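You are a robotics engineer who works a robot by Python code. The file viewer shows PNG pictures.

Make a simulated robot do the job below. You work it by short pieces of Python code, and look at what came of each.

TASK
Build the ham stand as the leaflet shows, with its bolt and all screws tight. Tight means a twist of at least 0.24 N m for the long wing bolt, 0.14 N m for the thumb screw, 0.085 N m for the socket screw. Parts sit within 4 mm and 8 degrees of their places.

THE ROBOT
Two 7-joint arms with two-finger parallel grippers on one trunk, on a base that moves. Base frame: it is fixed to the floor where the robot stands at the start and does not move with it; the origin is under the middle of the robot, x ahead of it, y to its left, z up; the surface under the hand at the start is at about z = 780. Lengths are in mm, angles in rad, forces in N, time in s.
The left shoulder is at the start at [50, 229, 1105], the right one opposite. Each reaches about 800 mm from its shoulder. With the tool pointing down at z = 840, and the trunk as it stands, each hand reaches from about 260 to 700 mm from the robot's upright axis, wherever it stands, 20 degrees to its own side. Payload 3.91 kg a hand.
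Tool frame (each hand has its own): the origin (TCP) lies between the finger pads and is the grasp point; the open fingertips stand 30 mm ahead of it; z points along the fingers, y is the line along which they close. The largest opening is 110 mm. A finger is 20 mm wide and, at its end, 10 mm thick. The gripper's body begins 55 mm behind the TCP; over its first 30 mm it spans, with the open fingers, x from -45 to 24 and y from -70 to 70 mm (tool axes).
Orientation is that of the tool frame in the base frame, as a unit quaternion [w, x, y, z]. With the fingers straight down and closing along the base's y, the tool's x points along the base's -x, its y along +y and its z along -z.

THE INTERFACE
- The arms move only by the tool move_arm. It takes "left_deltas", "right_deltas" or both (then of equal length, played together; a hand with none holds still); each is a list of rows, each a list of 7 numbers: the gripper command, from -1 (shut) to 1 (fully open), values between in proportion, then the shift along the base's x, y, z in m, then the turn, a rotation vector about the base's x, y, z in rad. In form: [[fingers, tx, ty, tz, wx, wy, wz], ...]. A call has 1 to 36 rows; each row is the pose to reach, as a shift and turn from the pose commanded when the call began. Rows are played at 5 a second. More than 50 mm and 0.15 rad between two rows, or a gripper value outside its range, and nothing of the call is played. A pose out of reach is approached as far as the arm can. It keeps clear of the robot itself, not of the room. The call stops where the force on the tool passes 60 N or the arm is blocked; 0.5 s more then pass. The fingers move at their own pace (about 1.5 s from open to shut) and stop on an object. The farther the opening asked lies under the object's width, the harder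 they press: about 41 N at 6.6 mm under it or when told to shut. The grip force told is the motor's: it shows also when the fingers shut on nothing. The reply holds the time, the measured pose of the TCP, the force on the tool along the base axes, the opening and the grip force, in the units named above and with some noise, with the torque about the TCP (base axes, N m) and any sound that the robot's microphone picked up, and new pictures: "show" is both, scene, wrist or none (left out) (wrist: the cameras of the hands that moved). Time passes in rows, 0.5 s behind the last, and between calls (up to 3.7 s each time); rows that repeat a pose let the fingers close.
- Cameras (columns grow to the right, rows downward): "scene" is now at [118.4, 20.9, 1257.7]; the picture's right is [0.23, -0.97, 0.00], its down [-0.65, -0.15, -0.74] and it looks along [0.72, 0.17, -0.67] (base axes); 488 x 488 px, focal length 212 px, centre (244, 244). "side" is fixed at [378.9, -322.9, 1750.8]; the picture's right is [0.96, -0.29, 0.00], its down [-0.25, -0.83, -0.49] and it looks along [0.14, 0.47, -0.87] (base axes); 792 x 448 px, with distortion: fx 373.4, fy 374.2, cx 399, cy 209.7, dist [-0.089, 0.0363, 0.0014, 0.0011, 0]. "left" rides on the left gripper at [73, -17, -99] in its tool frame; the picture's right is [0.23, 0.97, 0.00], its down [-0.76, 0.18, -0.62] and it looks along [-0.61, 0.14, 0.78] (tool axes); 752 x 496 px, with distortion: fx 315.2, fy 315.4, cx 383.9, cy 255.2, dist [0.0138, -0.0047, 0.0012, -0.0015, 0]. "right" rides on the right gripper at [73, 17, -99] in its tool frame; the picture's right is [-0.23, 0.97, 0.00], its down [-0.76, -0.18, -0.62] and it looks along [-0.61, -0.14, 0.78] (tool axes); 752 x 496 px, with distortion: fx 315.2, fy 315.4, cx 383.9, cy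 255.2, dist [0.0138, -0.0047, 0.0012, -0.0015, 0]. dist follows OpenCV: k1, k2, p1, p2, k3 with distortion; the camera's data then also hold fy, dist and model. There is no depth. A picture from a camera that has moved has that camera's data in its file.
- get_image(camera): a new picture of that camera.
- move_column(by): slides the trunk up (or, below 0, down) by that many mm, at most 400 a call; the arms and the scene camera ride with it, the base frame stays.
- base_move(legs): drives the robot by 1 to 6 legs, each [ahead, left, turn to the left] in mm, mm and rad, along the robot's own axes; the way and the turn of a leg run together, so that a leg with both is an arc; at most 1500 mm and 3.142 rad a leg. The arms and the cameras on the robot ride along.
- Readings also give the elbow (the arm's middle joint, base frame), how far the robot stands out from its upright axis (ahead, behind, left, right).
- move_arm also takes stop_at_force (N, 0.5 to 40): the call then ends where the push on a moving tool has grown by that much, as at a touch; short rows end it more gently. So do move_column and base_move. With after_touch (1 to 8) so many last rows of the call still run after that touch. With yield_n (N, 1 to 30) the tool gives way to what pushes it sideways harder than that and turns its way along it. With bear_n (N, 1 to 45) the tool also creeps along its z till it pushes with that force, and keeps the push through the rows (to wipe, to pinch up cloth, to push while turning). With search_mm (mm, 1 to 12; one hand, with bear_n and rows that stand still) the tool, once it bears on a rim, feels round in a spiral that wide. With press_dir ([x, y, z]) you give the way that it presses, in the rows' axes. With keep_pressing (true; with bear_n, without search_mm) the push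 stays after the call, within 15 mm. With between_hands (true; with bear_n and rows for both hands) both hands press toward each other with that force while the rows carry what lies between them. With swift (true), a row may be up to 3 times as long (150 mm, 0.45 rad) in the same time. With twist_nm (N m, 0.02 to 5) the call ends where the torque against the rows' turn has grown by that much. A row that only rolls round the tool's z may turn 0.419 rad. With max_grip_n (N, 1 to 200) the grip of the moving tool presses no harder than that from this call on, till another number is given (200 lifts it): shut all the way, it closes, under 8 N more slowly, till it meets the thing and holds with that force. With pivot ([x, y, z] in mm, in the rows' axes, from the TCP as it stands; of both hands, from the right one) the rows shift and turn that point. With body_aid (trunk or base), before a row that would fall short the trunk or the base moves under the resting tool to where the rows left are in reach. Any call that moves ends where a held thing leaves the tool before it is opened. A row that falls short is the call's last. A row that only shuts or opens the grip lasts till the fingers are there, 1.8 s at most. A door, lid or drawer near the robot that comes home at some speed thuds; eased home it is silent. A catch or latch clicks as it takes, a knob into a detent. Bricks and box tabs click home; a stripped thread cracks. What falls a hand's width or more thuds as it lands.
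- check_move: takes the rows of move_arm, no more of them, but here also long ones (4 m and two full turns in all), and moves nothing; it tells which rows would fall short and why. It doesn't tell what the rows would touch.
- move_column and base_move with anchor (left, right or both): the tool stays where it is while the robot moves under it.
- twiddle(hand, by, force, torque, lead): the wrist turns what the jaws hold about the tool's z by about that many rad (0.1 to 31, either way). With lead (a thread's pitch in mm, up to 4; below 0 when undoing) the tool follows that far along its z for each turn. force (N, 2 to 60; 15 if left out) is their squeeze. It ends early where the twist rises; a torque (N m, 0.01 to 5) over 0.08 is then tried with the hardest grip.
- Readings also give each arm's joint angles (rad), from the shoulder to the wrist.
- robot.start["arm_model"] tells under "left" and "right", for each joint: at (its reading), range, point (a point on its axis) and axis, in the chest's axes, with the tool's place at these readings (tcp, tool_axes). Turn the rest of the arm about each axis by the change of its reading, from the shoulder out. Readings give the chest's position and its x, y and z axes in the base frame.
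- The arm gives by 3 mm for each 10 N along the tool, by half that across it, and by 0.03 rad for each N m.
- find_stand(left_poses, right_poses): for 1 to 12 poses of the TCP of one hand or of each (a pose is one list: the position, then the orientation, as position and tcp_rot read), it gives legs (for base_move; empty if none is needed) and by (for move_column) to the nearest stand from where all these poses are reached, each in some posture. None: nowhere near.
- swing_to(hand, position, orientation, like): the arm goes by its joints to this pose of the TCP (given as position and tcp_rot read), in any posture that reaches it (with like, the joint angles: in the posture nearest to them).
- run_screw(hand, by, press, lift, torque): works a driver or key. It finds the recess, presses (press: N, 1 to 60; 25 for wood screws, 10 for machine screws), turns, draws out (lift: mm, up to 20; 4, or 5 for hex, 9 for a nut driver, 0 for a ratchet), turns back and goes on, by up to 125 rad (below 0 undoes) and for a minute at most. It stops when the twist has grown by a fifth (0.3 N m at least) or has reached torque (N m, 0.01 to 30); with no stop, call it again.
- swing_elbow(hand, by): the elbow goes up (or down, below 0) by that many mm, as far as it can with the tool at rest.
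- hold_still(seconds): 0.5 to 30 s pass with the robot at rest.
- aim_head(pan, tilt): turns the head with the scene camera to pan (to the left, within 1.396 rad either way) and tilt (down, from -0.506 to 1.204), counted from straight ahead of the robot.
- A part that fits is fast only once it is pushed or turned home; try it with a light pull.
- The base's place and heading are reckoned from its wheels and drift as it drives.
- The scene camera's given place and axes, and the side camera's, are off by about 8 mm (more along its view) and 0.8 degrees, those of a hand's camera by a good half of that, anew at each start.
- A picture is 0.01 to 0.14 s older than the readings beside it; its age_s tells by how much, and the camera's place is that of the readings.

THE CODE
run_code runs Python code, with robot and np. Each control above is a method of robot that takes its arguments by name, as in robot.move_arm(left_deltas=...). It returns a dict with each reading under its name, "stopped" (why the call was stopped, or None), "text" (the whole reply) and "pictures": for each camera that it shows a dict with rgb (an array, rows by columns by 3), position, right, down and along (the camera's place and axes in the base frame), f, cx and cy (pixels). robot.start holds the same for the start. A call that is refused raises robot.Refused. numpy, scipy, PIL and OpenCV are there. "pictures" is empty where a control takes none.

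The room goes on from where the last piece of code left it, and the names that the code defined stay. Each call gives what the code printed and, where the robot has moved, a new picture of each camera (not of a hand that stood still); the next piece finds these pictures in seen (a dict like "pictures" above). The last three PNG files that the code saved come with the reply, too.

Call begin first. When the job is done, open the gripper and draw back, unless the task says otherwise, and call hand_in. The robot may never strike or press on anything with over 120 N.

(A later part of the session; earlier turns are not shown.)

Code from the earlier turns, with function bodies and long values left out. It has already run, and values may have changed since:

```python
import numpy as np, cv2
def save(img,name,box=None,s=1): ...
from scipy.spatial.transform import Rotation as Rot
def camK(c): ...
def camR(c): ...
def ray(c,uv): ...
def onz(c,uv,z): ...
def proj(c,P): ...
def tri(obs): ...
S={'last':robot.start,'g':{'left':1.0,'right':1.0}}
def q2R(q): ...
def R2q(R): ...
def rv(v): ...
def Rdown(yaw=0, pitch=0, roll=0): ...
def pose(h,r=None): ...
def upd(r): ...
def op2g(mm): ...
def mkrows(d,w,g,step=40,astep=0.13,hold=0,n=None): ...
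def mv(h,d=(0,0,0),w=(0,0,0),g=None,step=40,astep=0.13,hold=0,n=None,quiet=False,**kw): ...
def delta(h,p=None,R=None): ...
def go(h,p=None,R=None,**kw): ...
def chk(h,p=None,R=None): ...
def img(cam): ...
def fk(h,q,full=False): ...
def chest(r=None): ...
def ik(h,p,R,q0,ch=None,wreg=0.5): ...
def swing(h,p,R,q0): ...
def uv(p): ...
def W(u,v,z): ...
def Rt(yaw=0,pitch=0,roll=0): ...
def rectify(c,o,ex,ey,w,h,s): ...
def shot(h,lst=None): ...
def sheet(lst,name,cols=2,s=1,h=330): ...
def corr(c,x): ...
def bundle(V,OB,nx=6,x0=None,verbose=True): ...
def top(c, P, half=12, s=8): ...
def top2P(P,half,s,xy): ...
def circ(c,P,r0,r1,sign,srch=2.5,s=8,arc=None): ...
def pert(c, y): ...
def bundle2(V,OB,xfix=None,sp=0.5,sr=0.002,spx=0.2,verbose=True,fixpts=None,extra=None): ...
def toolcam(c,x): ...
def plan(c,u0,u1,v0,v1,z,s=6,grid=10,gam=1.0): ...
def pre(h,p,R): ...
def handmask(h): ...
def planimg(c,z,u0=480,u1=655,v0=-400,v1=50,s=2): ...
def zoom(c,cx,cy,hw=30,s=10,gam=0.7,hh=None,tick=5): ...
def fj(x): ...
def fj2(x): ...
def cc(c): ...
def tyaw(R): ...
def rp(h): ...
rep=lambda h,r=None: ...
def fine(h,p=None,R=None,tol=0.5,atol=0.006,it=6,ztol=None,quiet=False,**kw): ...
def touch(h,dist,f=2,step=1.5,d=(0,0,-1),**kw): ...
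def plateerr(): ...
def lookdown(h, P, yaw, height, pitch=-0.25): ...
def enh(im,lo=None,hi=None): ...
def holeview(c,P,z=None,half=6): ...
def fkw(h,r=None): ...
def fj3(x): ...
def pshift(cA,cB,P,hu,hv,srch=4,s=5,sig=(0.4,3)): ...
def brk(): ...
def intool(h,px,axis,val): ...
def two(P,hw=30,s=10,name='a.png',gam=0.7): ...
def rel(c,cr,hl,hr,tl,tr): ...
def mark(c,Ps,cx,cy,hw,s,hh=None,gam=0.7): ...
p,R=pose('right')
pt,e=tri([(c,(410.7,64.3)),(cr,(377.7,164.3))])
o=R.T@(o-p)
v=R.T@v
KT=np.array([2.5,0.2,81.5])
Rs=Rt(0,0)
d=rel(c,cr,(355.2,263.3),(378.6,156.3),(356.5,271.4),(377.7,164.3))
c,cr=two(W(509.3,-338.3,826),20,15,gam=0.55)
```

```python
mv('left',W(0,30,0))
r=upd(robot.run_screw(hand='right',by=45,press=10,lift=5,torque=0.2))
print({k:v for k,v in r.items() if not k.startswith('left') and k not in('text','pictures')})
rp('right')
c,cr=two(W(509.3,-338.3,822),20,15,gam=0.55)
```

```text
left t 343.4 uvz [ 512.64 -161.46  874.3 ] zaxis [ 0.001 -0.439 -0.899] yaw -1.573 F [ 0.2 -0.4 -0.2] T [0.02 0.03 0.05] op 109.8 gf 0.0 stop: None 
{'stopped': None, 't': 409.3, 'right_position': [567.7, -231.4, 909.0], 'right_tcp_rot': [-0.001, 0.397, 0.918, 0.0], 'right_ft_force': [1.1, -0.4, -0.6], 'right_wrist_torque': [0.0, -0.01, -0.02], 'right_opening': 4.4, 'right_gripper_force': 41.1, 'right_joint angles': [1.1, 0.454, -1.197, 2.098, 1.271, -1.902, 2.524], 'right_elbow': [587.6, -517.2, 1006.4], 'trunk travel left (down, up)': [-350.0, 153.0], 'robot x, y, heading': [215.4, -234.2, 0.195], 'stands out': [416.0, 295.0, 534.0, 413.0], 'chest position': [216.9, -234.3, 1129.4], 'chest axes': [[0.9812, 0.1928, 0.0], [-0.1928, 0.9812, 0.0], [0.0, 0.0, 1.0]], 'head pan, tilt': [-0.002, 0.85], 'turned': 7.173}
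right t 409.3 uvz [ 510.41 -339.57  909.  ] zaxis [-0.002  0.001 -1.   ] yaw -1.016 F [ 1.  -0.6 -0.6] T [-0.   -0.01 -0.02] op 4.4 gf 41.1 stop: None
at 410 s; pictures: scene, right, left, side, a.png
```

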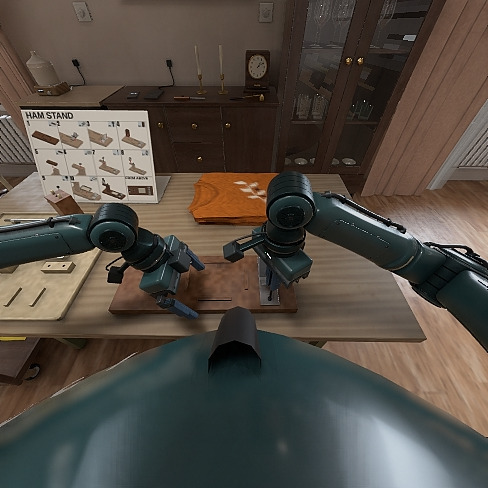

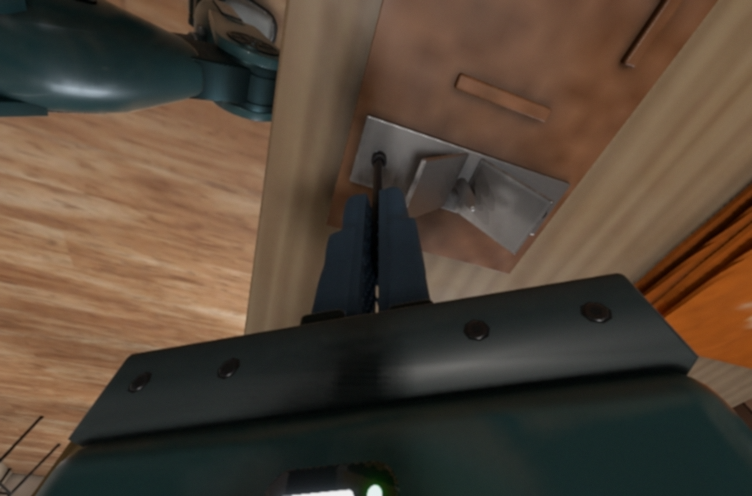

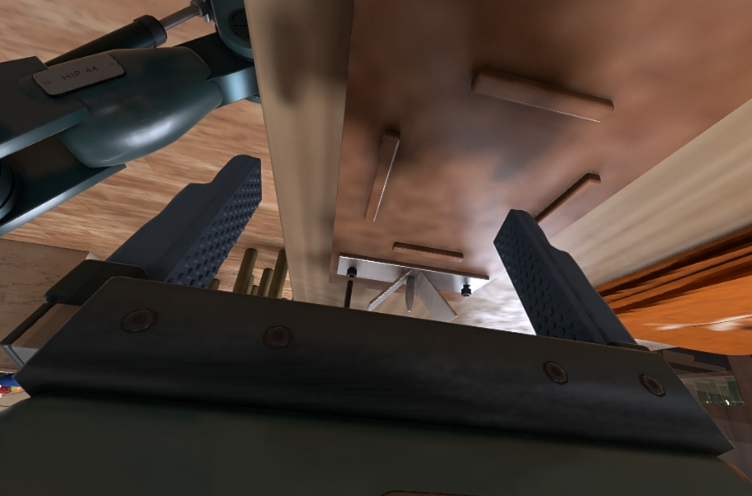

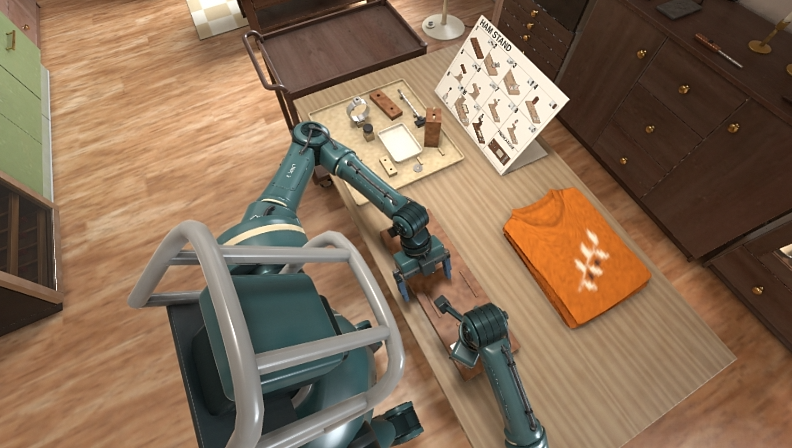

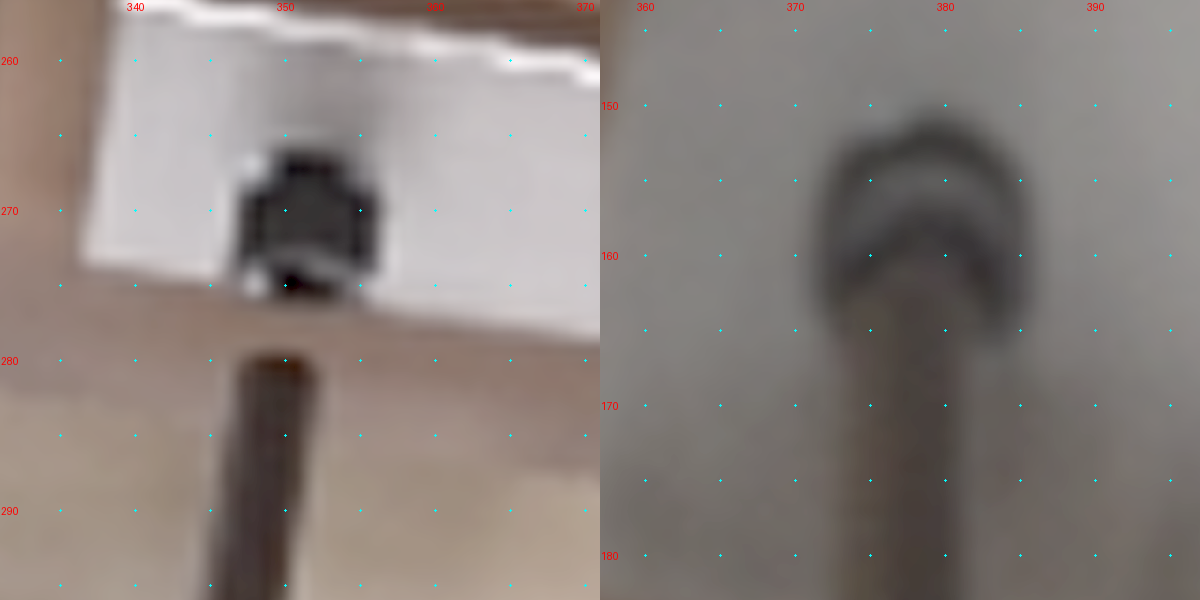

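```python
print(r['text'][-900:])
d=rel(c,cr,(351.3,274.5),(378.4,160.5),(349.6,280.3),(377.7,164.3))
```

```text
t_position: [534.5, -56.6, 874.5]
left_tcp_rot: [0.175, 0.618, 0.754, -0.142]
left_ft_force: [-0.1, 0.4, 0.5]
left_wrist_torque: [-0.01, -0.01, 0.02]
left_opening: 109.8
left_gripper_force: 0.1
left_joint angles: [1.218, 0.97, -1.484, 2.213, 1.445, -1.096, -0.368]
left_elbow: [350.5, 274.8, 1067.3]
right_position: [567.7, -231.4, 909.0]
right_tcp_rot: [-0.001, 0.397, 0.918, 0.0]
right_ft_force: [1.1, -0.4, -0.6]
right_wrist_torque: [0.0, -0.01, -0.02]
right_opening: 4.4
right_gripper_force: 41.1
right_joint angles: [1.1, 0.454, -1.197, 2.098, 1.271, -1.902, 2.524]
right_elbow: [587.6, -517.2, 1006.4]
trunk travel left (down, up): [-350.0, 153.0]
robot x, y, heading: [215.4, -234.2, 0.195]
stands out: [416.0, 295.0, 534.0, 413.0]
chest position: [216.9, -234.3, 1129.4]
chest axes: [[0.9812, 0.1928, 0.0], [-0.1928, 0.9812, 0.0], [0.0, 0.0, 1.0]]
head pan, tilt: [-0.002, 0.85]
turned: 7.173
hole [ 509.816 -337.238  820.558] [0.24, 0.24] tip [ 509.232 -337.316  826.599] [0.46, 0.46] tip-hole [-0.584 -0.078  6.041]
at 410 s; pictures: none, as the robot has not moved
```

```python
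def settip(h,P,R,tip,**kw):
    p0,R0=pose(h);w=Rot.from_matrix(R@R0.T).as_rotvec()
    if np.linalg.norm(w)>0.05:
        mv(h,np.array(P)-(p0+R0@tip),w,pivot=[float(x) for x in R0@tip],quiet=True,astep=0.14)
    fine(h,np.array(P)-R@tip,R,**kw)
p,R=pose('right');tipN=p+R@KT+np.array([d[0],d[1],0]);print(uv(tipN))
settip('right',tipN+[0,0,-1],Rt(0.5,0),KT,tol=0.6,it=5);print(S['last']['right_joint angles'])
def screw(**kw):
    r=upd(robot.run_screw(hand='right',**kw));t=r['text'];print(t[t.index('head pan'):]);rp('right');print(r['right_joint angles'],uv(r['right_elbow']));return r
c,cr=two(W(509.3,-338.3,822),20,15,'b.png',gam=0.55)
r=screw(by=45,press=10,lift=5,torque=0.2)
c,cr=two(W(509.3,-338.3,822),20,15,gam=0.55)
```

```text
[ 509.794 -337.288  827.405]
right t 415.7 uvz [ 511.59 -337.26  907.3 ] zaxis [-0.001  0.006 -1.   ] yaw 0.507 F [ 0.3  0.  -0.8] T [0.02 0.03 0.01] op 4.4 gf 40.9 stop: None 
[1.306, 0.499, -1.405, 2.089, 1.384, -1.709, 1.045]
head pan, tilt: [-0.002, 0.85]
turned: 0.0
stopped: the bit has found no recess
right t 479.3 uvz [ 514.5 -335.5  902.1] zaxis [-0.015  0.001 -1.   ] yaw 2.622 F [-0.  -0.5  0.5] T [0.   0.   0.01] op 4.4 gf 41.2 stop: the bit has found no recess 
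[1.281, 0.492, -1.405, 2.063, 1.372, -1.712, -1.091] [ 487.628 -631.158 1055.2  ]
at 480 s; pictures: scene, right, side, b.png, a.png
```

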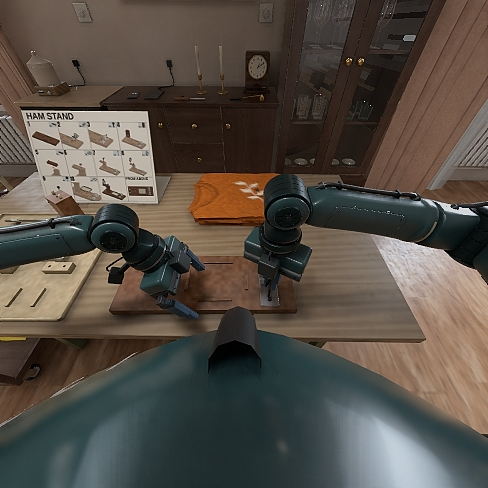

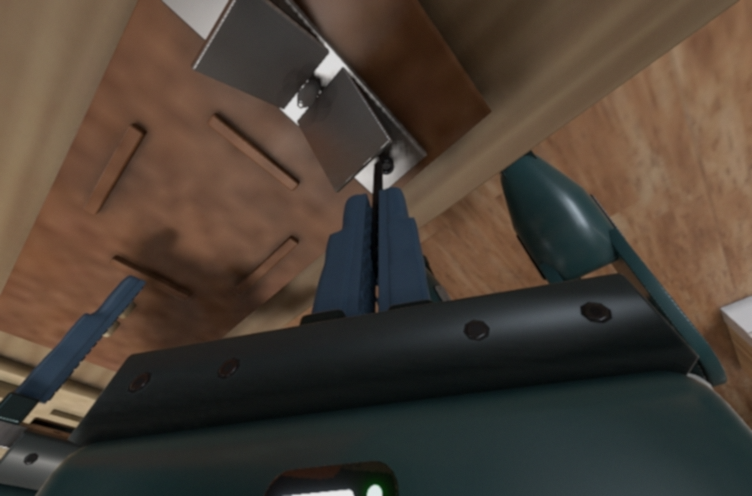

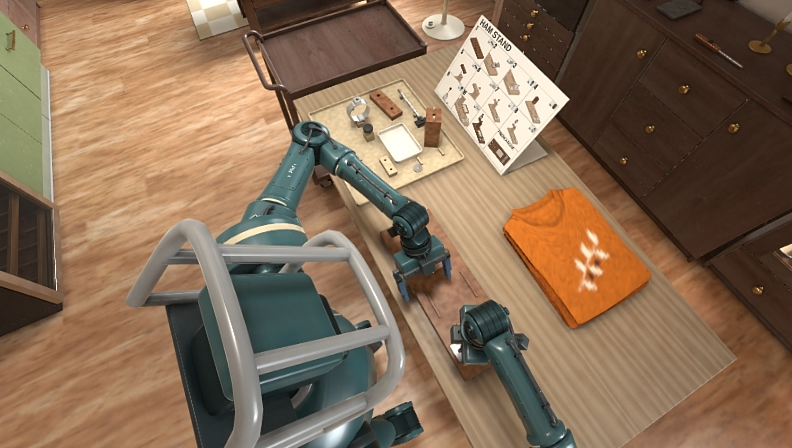

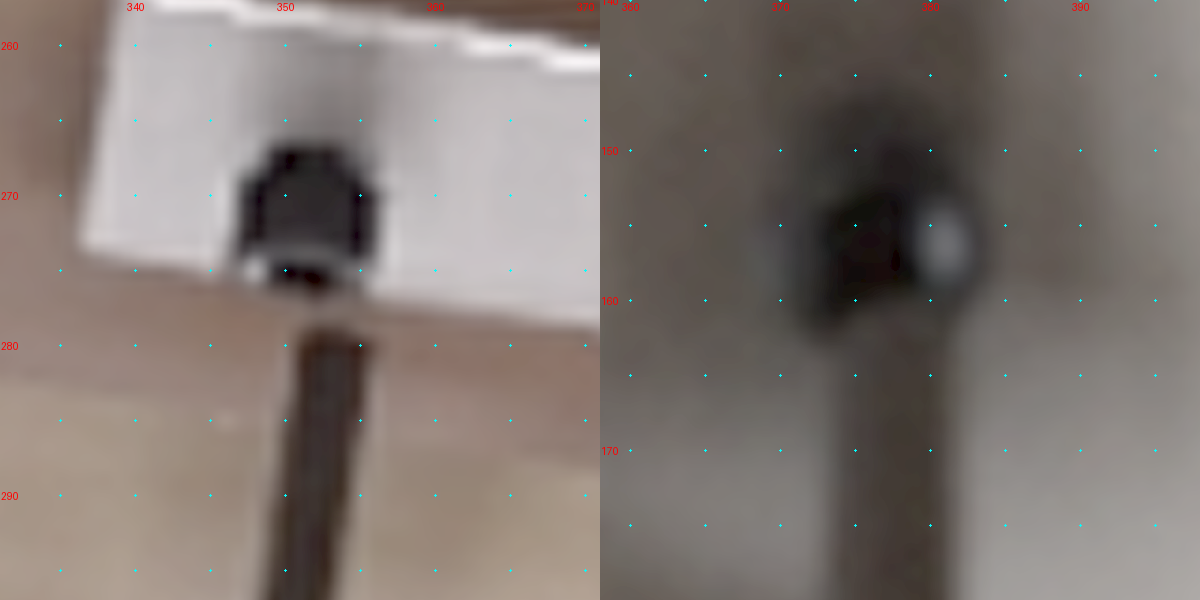

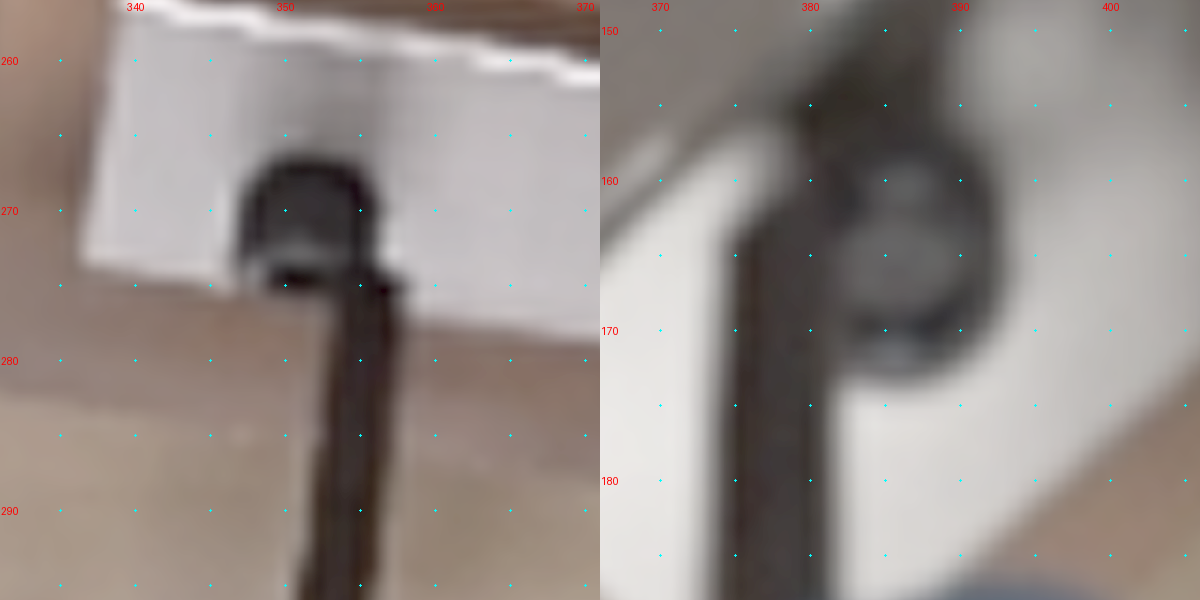

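```python
mv('right',(0,0,7),hold=1)
settip('right',W(508.3,-337.8,826.5),Rt(0,0),KT,tol=0.6,it=5);print(S['last']['right_joint angles'])
c,cr=two(W(509.3,-338.3,822),20,15,gam=0.55)
```

```text
right t 480.9 uvz [ 513.97 -335.09  909.2 ] zaxis [-0.015  0.001 -1.   ] yaw 2.622 F [ 0.6 -0.1 -0.5] T [-0.02  0.01 -0.02] op 4.4 gf 40.8 stop: None 
right t 487.7 uvz [ 510.37 -338.75  907.6 ] zaxis [ 0.006 -0.001 -1.   ] yaw 0.002 F [-0.2  0.5  0. ] T [-0.01  0.03  0.02] op 4.4 gf 41.3 stop: None 
[1.25, 0.497, -1.358, 2.098, 1.347, -1.756, 1.543]
at 489 s; pictures: scene, right, side, a.png
```

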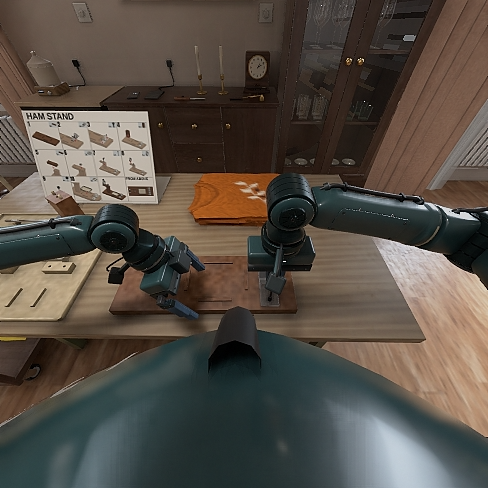

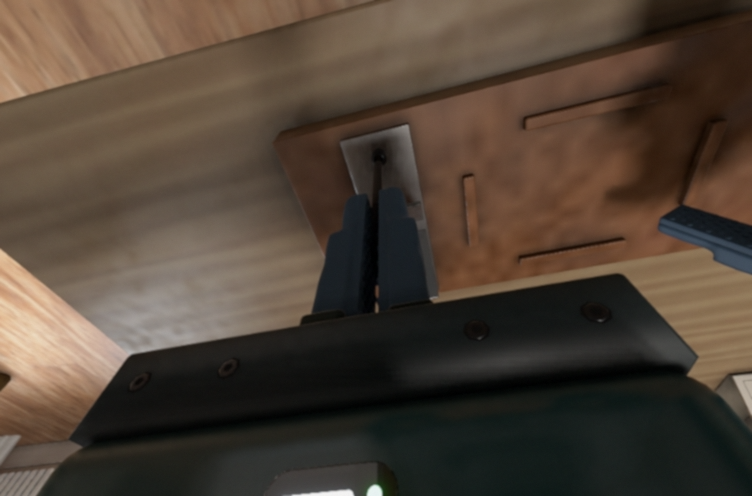

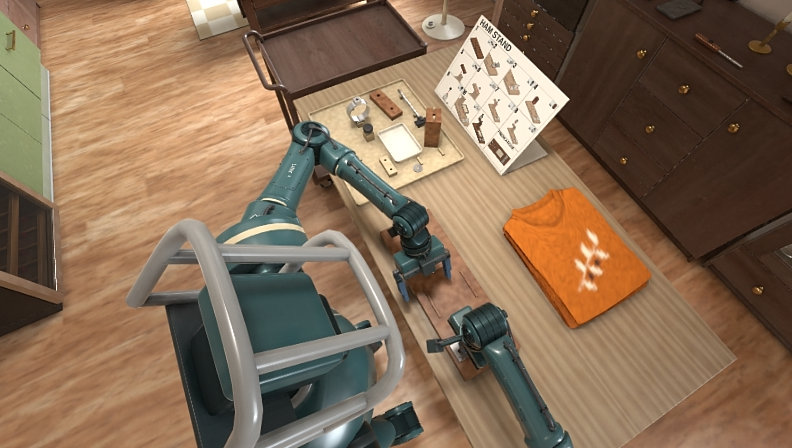

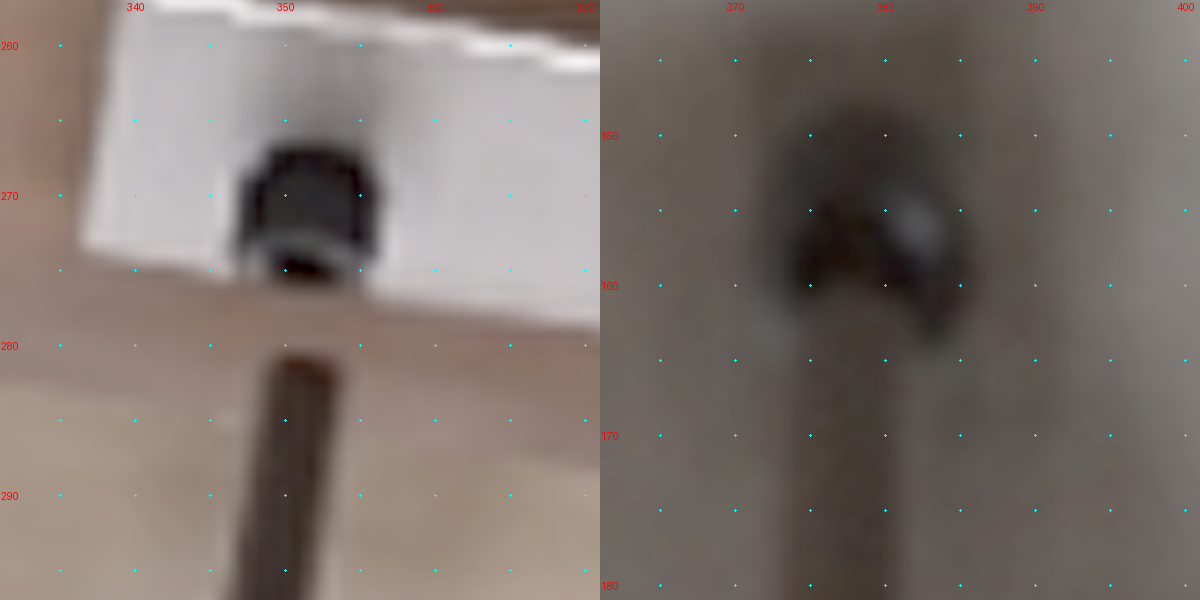

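```python
d=rel(c,cr,(351.3,274.4),(378.7,158.8),(351.2,281.4),(377.7,164.3))
mv('right',[d[0],d[1],d[2]+4.5],hold=2)
c,cr=two(W(509.3,-338.3,822),20,15,gam=0.55)
```

```text
hole [ 509.191 -339.715  818.932] [0.59, 0.59] tip [ 509.969 -340.487  825.641] [0.71, 0.71] tip-hole [ 0.778 -0.772  6.709]
right t 489.4 uvz [ 509.79 -337.61  906.8 ] zaxis [ 0.006  0.001 -1.   ] yaw 0.002 F [-0.2  0.  -0.2] T [-0.03  0.05  0.02] op 4.4 gf 40.3 stop: None
at 490 s; pictures: scene, side, a.png
```

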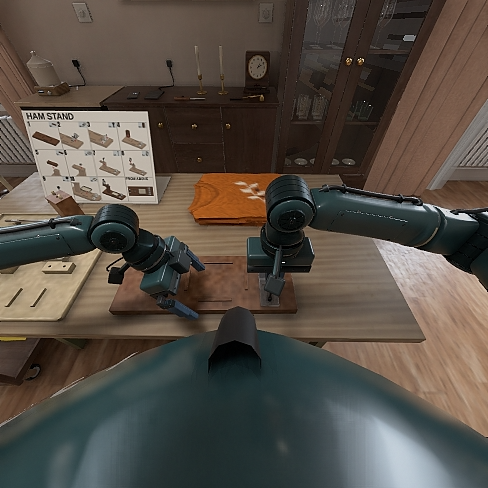

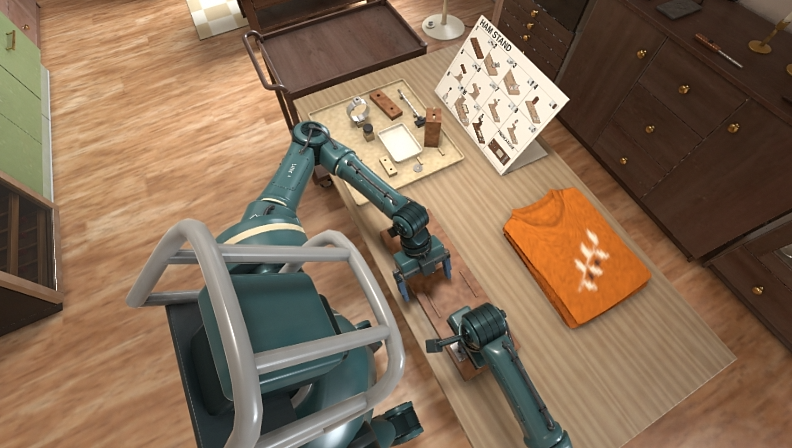

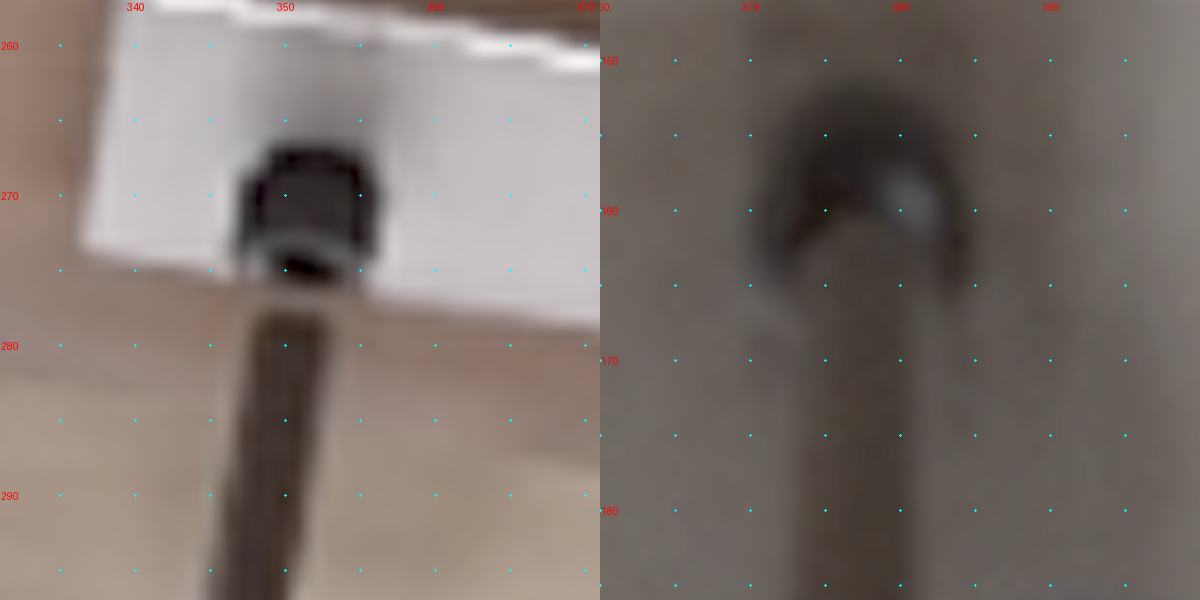

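```python
r=screw(by=45,press=10,lift=5,torque=0.2)
c,cr=two(W(509.3,-338.3,822),20,15,gam=0.55)
```

```text
head pan, tilt: [-0.002, 0.85]
turned: 4.206
stopped: the twist has grown
right t 552.0 uvz [ 510.02 -338.47  898.2 ] zaxis [-0.003 -0.001 -1.   ] yaw -0.774 F [-0.1  0.6  0.3] T [ 0.02 -0.    0.  ] op 4.5 gf 41.4 stop: the twist has grown 
[1.1, 0.464, -1.236, 2.091, 1.253, -1.866, 2.274] [ 469.705 -622.933 1008.   ]
at 553 s; pictures: scene, right, side, a.png
```

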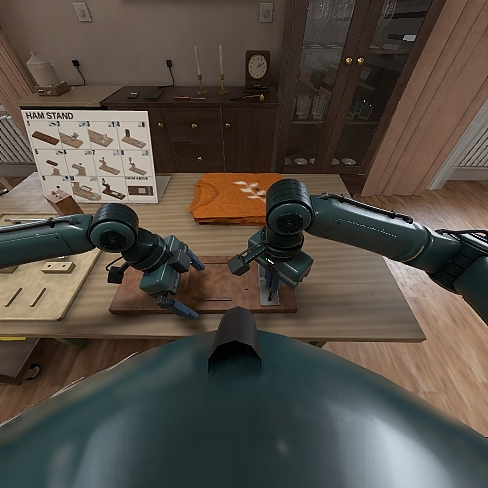

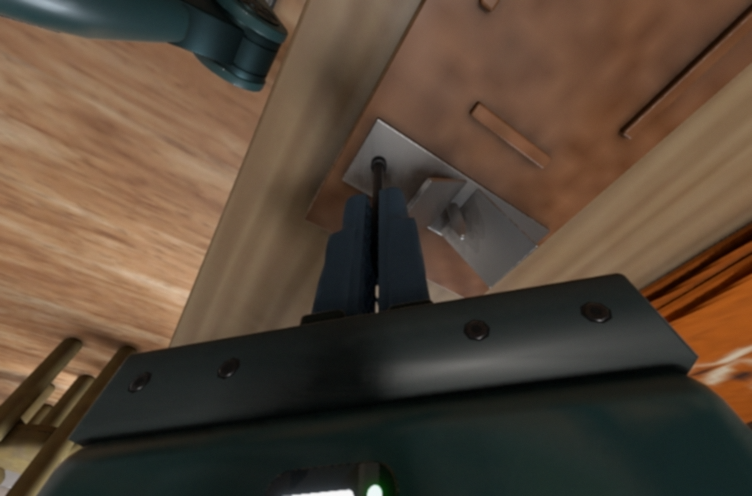

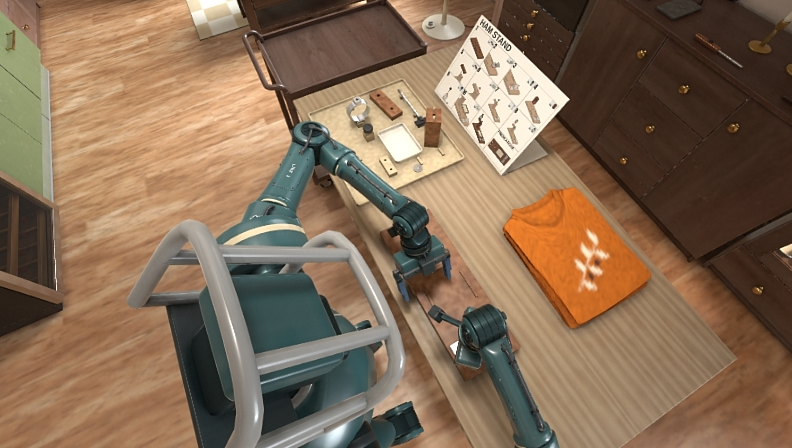

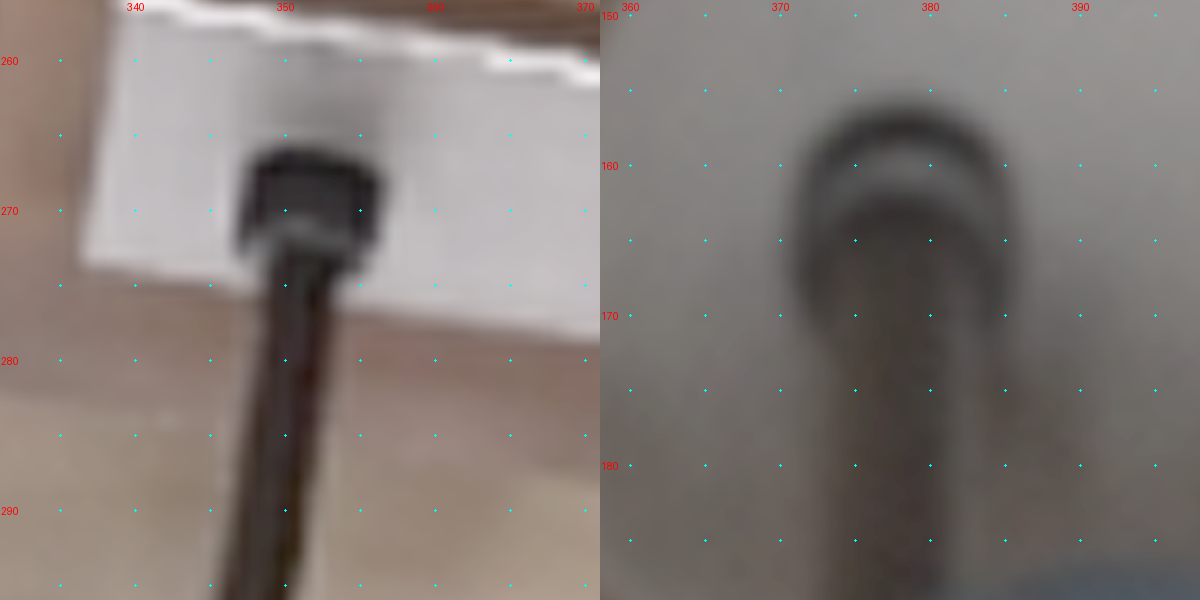

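```python
def ft(h,sec=1.0):
    Fs=[];Ts=[]
    for k in range(int(sec/0.5)):
        r=upd(robot.hold_still(seconds=0.5));Fs.append(r[h+'_ft_force']);Ts.append(r[h+'_wrist_torque'])
    return uv(np.mean(Fs,0)),uv(np.mean(Ts,0))
def turnchk(h,tip,step,n,target,**kw):
    for k in range(n):
        p,R=pose(h)
        mv(h,(0,0,0),(0,0,-step),pivot=[float(x) for x in R@tip],hold=1,quiet=True,**kw)
        F,T=ft(h,1.5);print(k,'yaw %.3f'%tyaw(pose(h)[1]),uv(pose(h)[0]).round(1),'F',F.round(1),'T',T.round(3),S['last']['stopped'])
        if T[2]>target: break
mv('right',(0,0,-1.5),hold=2)
turnchk('right',KT,0.04,10,0.16)
```

```text
right t 553.7 uvz [ 510.53 -338.47  898.1 ] zaxis [-0.009  0.    -1.   ] yaw -0.774 F [-1.5 -1.   2.8] T [-0.05  0.1   0.  ] op 4.5 gf 41.7 stop: None 
0 yaw -0.811 [ 509.8 -338.4  898.1] F [-0.2 -0.1  5. ] T [-0.048  0.016  0.077] None
1 yaw -0.843 [ 509.8 -338.4  898.1] F [ 0.4 -0.5  4.9] T [-0.06   0.005  0.153] None
2 yaw -0.883 [ 509.7 -338.4  898.1] F [ 0.5 -0.5  2.6] T [-0.048  0.013  0.16 ] None
3 yaw -0.928 [ 509.7 -338.7  898.1] F [-0.2 -0.6  5.4] T [-0.11   0.029  0.167] None
at 562 s; pictures: scene, right, side
```

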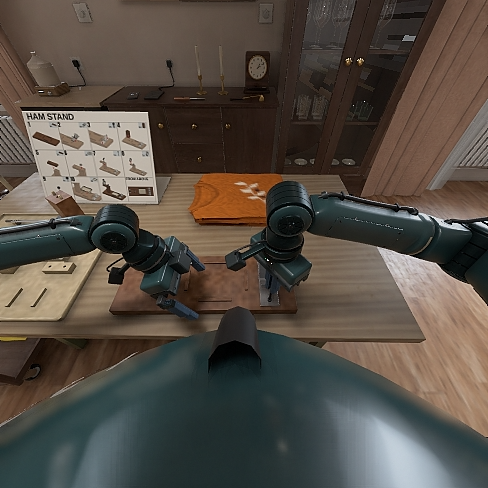

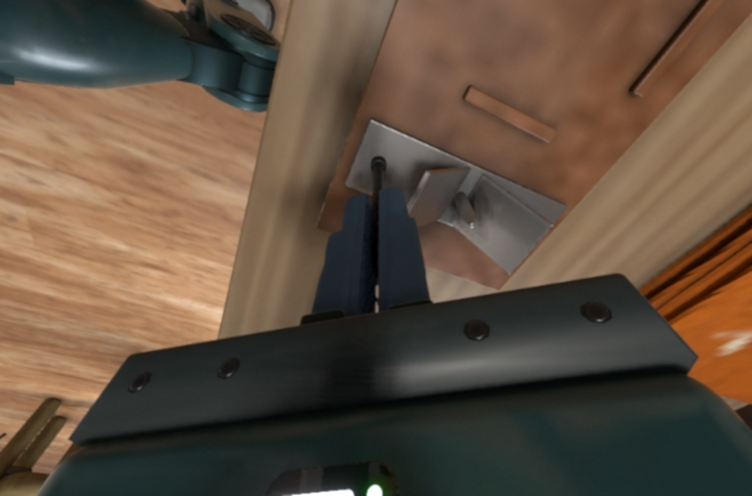

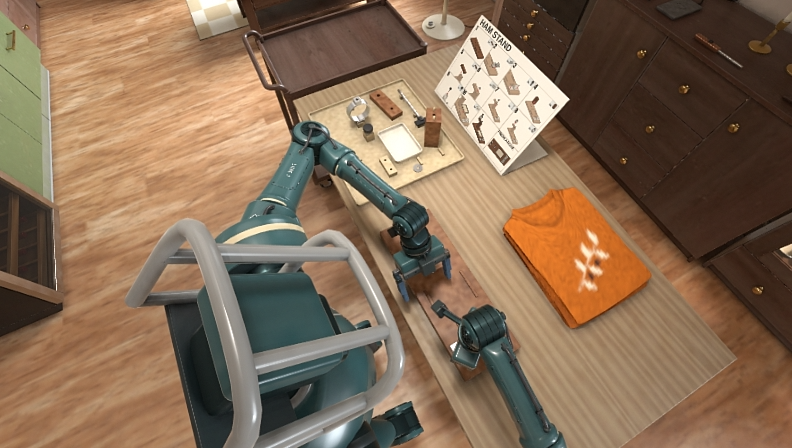

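```python
p,R=pose('right');mv('right',(0,0,0),(0,0,0.085),pivot=[float(x) for x in R@KT],hold=2)
mv('right',(0,0,12),step=2,hold=1,stop_at_force=8)
c,cr=two(W(509.3,-338.3,820),20,15,'b.png',gam=0.55)
mv('right',(0,0,55),step=20)
go('right',W(600,-338,975),Rt(1.5,0))
go('right',W(627,-337.5,965),Rt(np.pi-0.02,0));print(S['last']['right_joint angles'])
Rf=Rt(np.pi-0.02,0)
fine('right',W(624.7,-337.5,829)-Rf@KT,Rf,tol=0.7,it=5,step=10)
go('left',W(610,-165,875),Rt(-np.pi/2,0.45))
c,cr=two(W(625,-337.5,824),20,15,gam=0.55)
```

```text
right t 562.6 uvz [ 509.71 -338.51  898.  ] zaxis [ 0.001  0.002 -1.   ] yaw -0.854 F [ 0.5 -1.6  5. ] T [-0.04  0.03 -0.04] op 4.5 gf 41.1 stop: None 
right t 564.2 uvz [ 509.41 -338.96  908.  ] zaxis [-0.001  0.003 -1.   ] yaw -0.854 F [ 0.1  0.4 -0.1] T [-0.01 -0.02  0.01] op 4.5 gf 40.7 stop: None 
right t 566.3 uvz [ 510.47 -341.32  962.7 ] zaxis [-0.001  0.003 -1.   ] yaw -0.854 F [-0.1 -0.1 -0.5] T [ 0.03  0.   -0.01] op 4.5 gf 41.2 stop: None 
right t 570.6 uvz [ 600.61 -336.53  974.  ] zaxis [ 0.003 -0.    -1.   ] yaw 1.502 F [ 0.1 -1.2  0.1] T [-0.02 -0.01  0.05] op 4.5 gf 41.4 stop: None 
right t 573.6 uvz [ 625.79 -337.15  966.  ] zaxis [-0.001 -0.008 -1.   ] yaw -3.159 F [-0.5 -0.1  0.5] T [-0.   -0.02  0.03] op 4.5 gf 41.0 stop: None 
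[1.487, 0.403, -1.388, 1.644, 1.504, -1.731, -1.902]
right t 577.4 uvz [ 621.46 -337.39  909.8 ] zaxis [ 0.  0. -1.] yaw -3.161 F [-0.2 -0.3 -0.3] T [-0.02  0.02 -0.03] op 4.5 gf 41.1 stop: None 
left t 578.6 uvz [ 610.59 -166.01  875.1 ] zaxis [-0.003 -0.432 -0.902] yaw -1.576 F [-0.5  0.3  0.1] T [0.01 0.02 0.01] op 109.8 gf 0.0 stop: None
at 580 s; pictures: scene, right, left, side, b.png, a.png
```

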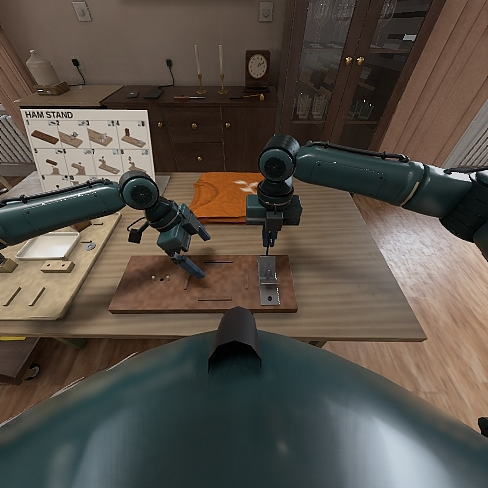

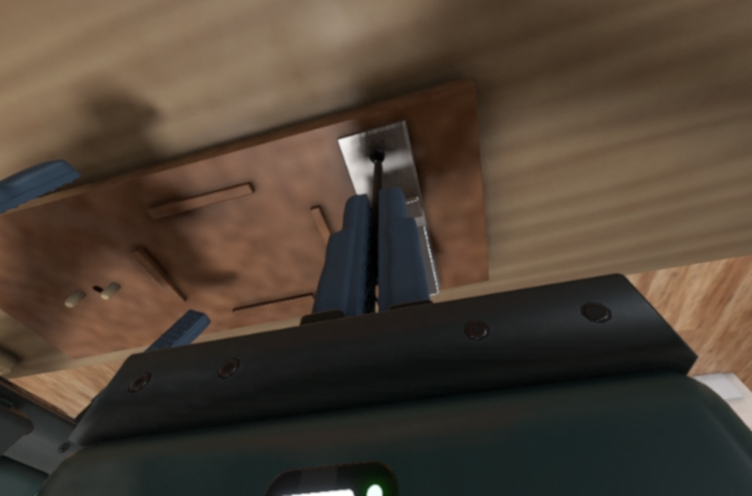

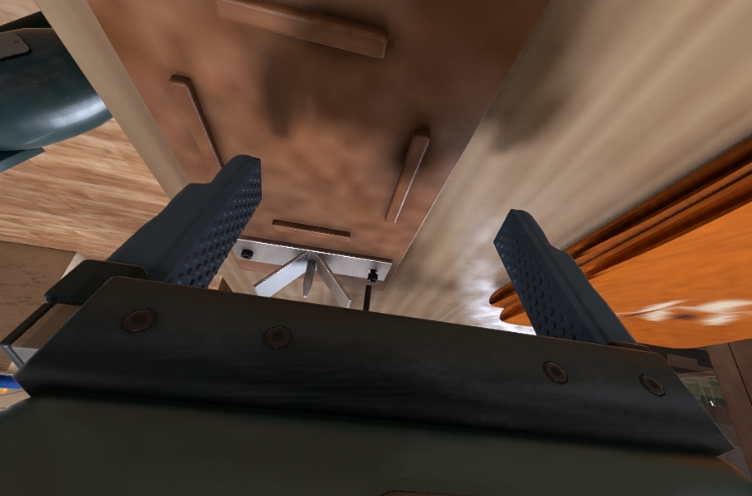

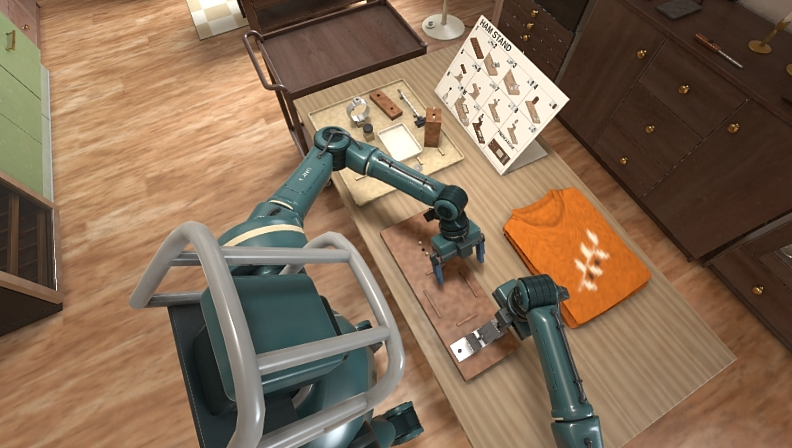

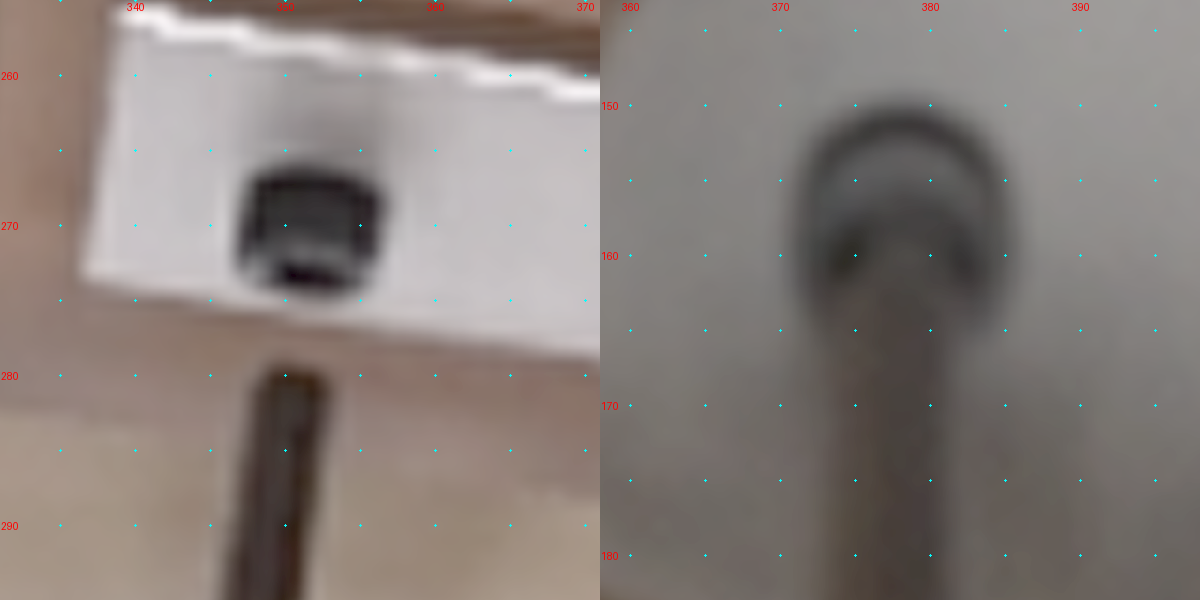

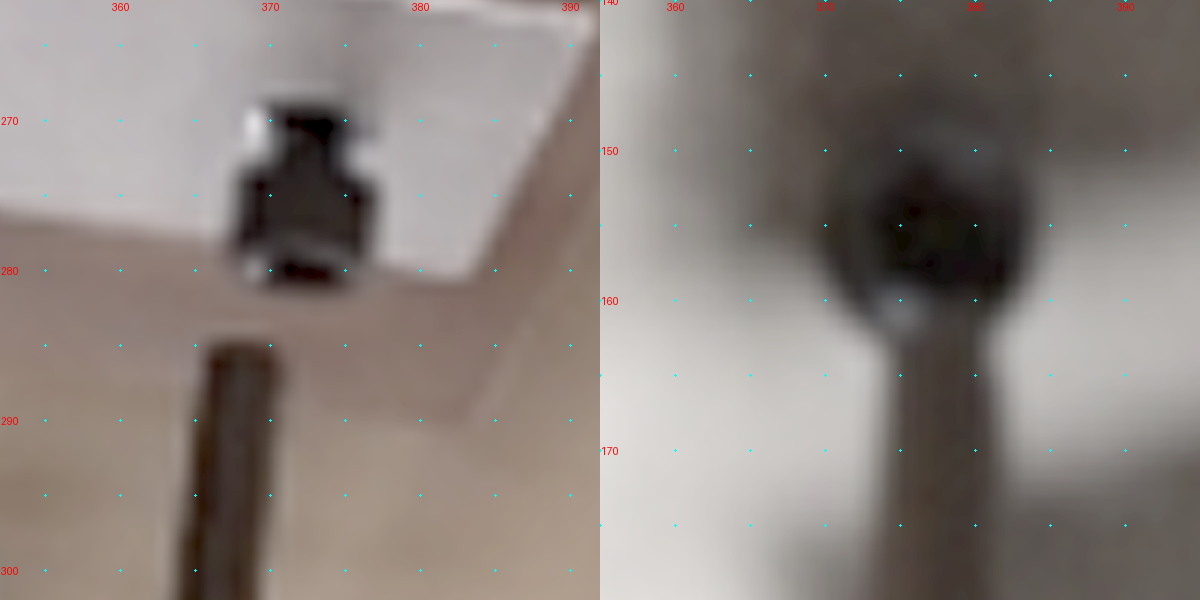

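```python
d=rel(c,cr,(372.2,279.8),(376.9,156),(368.1,285.6),(377.7,164.3))
mv('right',[d[0],d[1],d[2]+5],hold=2)
c,cr=two(W(625,-337.5,824),20,15,gam=0.55)
```

```text
hole [ 625.504 -338.959  821.453] [0.6, 0.6] tip [ 622.472 -338.811  827.82 ] [0.84, 0.84] tip-hole [-3.032  0.148  6.367]
right t 580.2 uvz [ 625.5  -338.11  909.9 ] zaxis [-0.    -0.002 -1.   ] yaw -3.161 F [-0.1  0.   0. ] T [-0.03 -0.    0.01] op 4.5 gf 41.2 stop: None
at 581 s; pictures: scene, side, a.png
```

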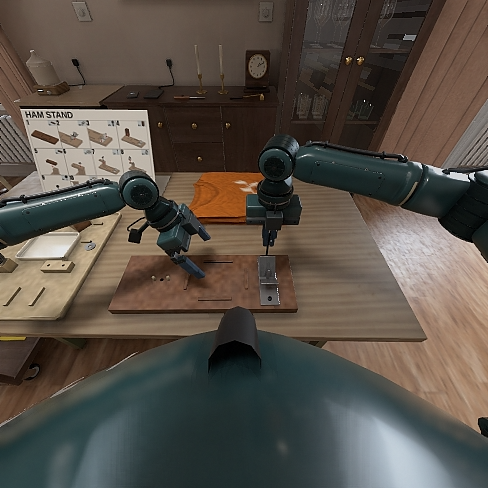

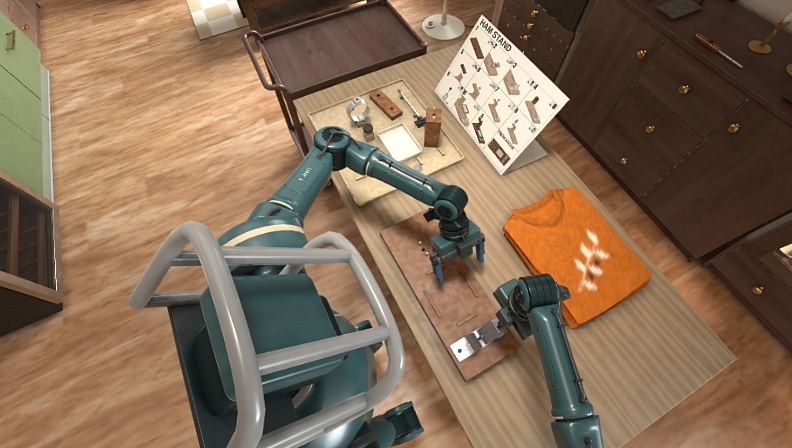

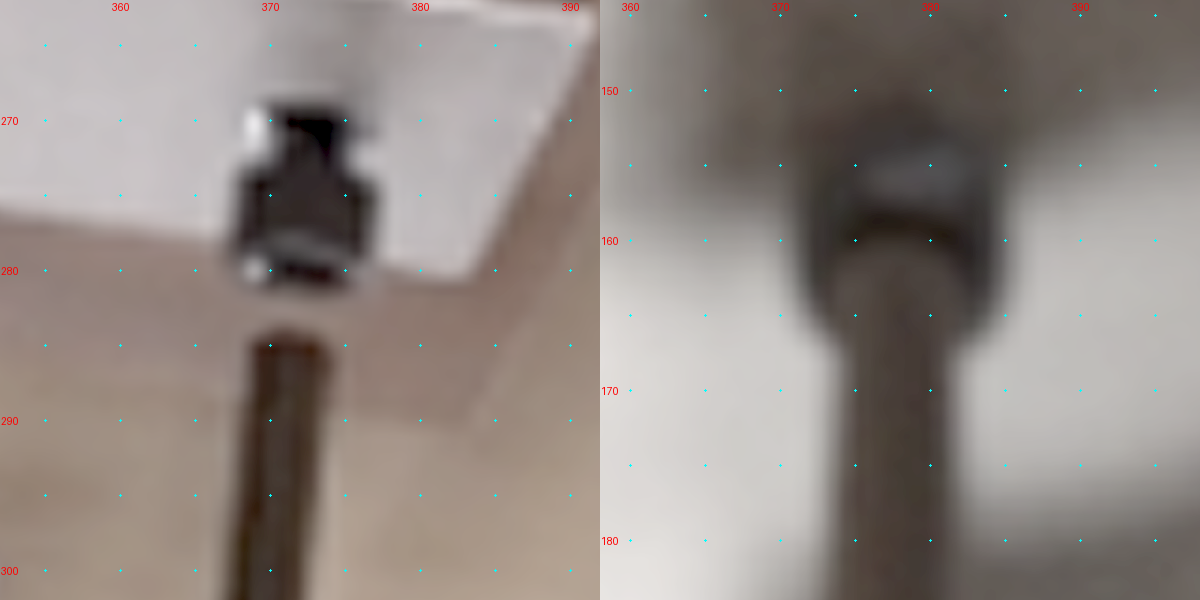

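```python
r=screw(by=45,press=10,lift=5,torque=0.2)
c,cr=two(W(625,-337.5,822),20,15,gam=0.55)
```

```text
head pan, tilt: [-0.002, 0.85]
turned: 7.348
right t 641.6 uvz [ 625.16 -339.26  908.6 ] zaxis [ 0.001 -0.011 -1.   ] yaw -1.271 F [-0.7 -0.8 -0.2] T [-0.01 -0.02  0.02] op 4.3 gf 41.0 stop: None 
[1.1, 0.321, -1.051, 1.649, 1.119, -1.941, 2.389] [ 485.201 -584.24   999.5  ]
at 643 s; pictures: scene, right, side, a.png
```

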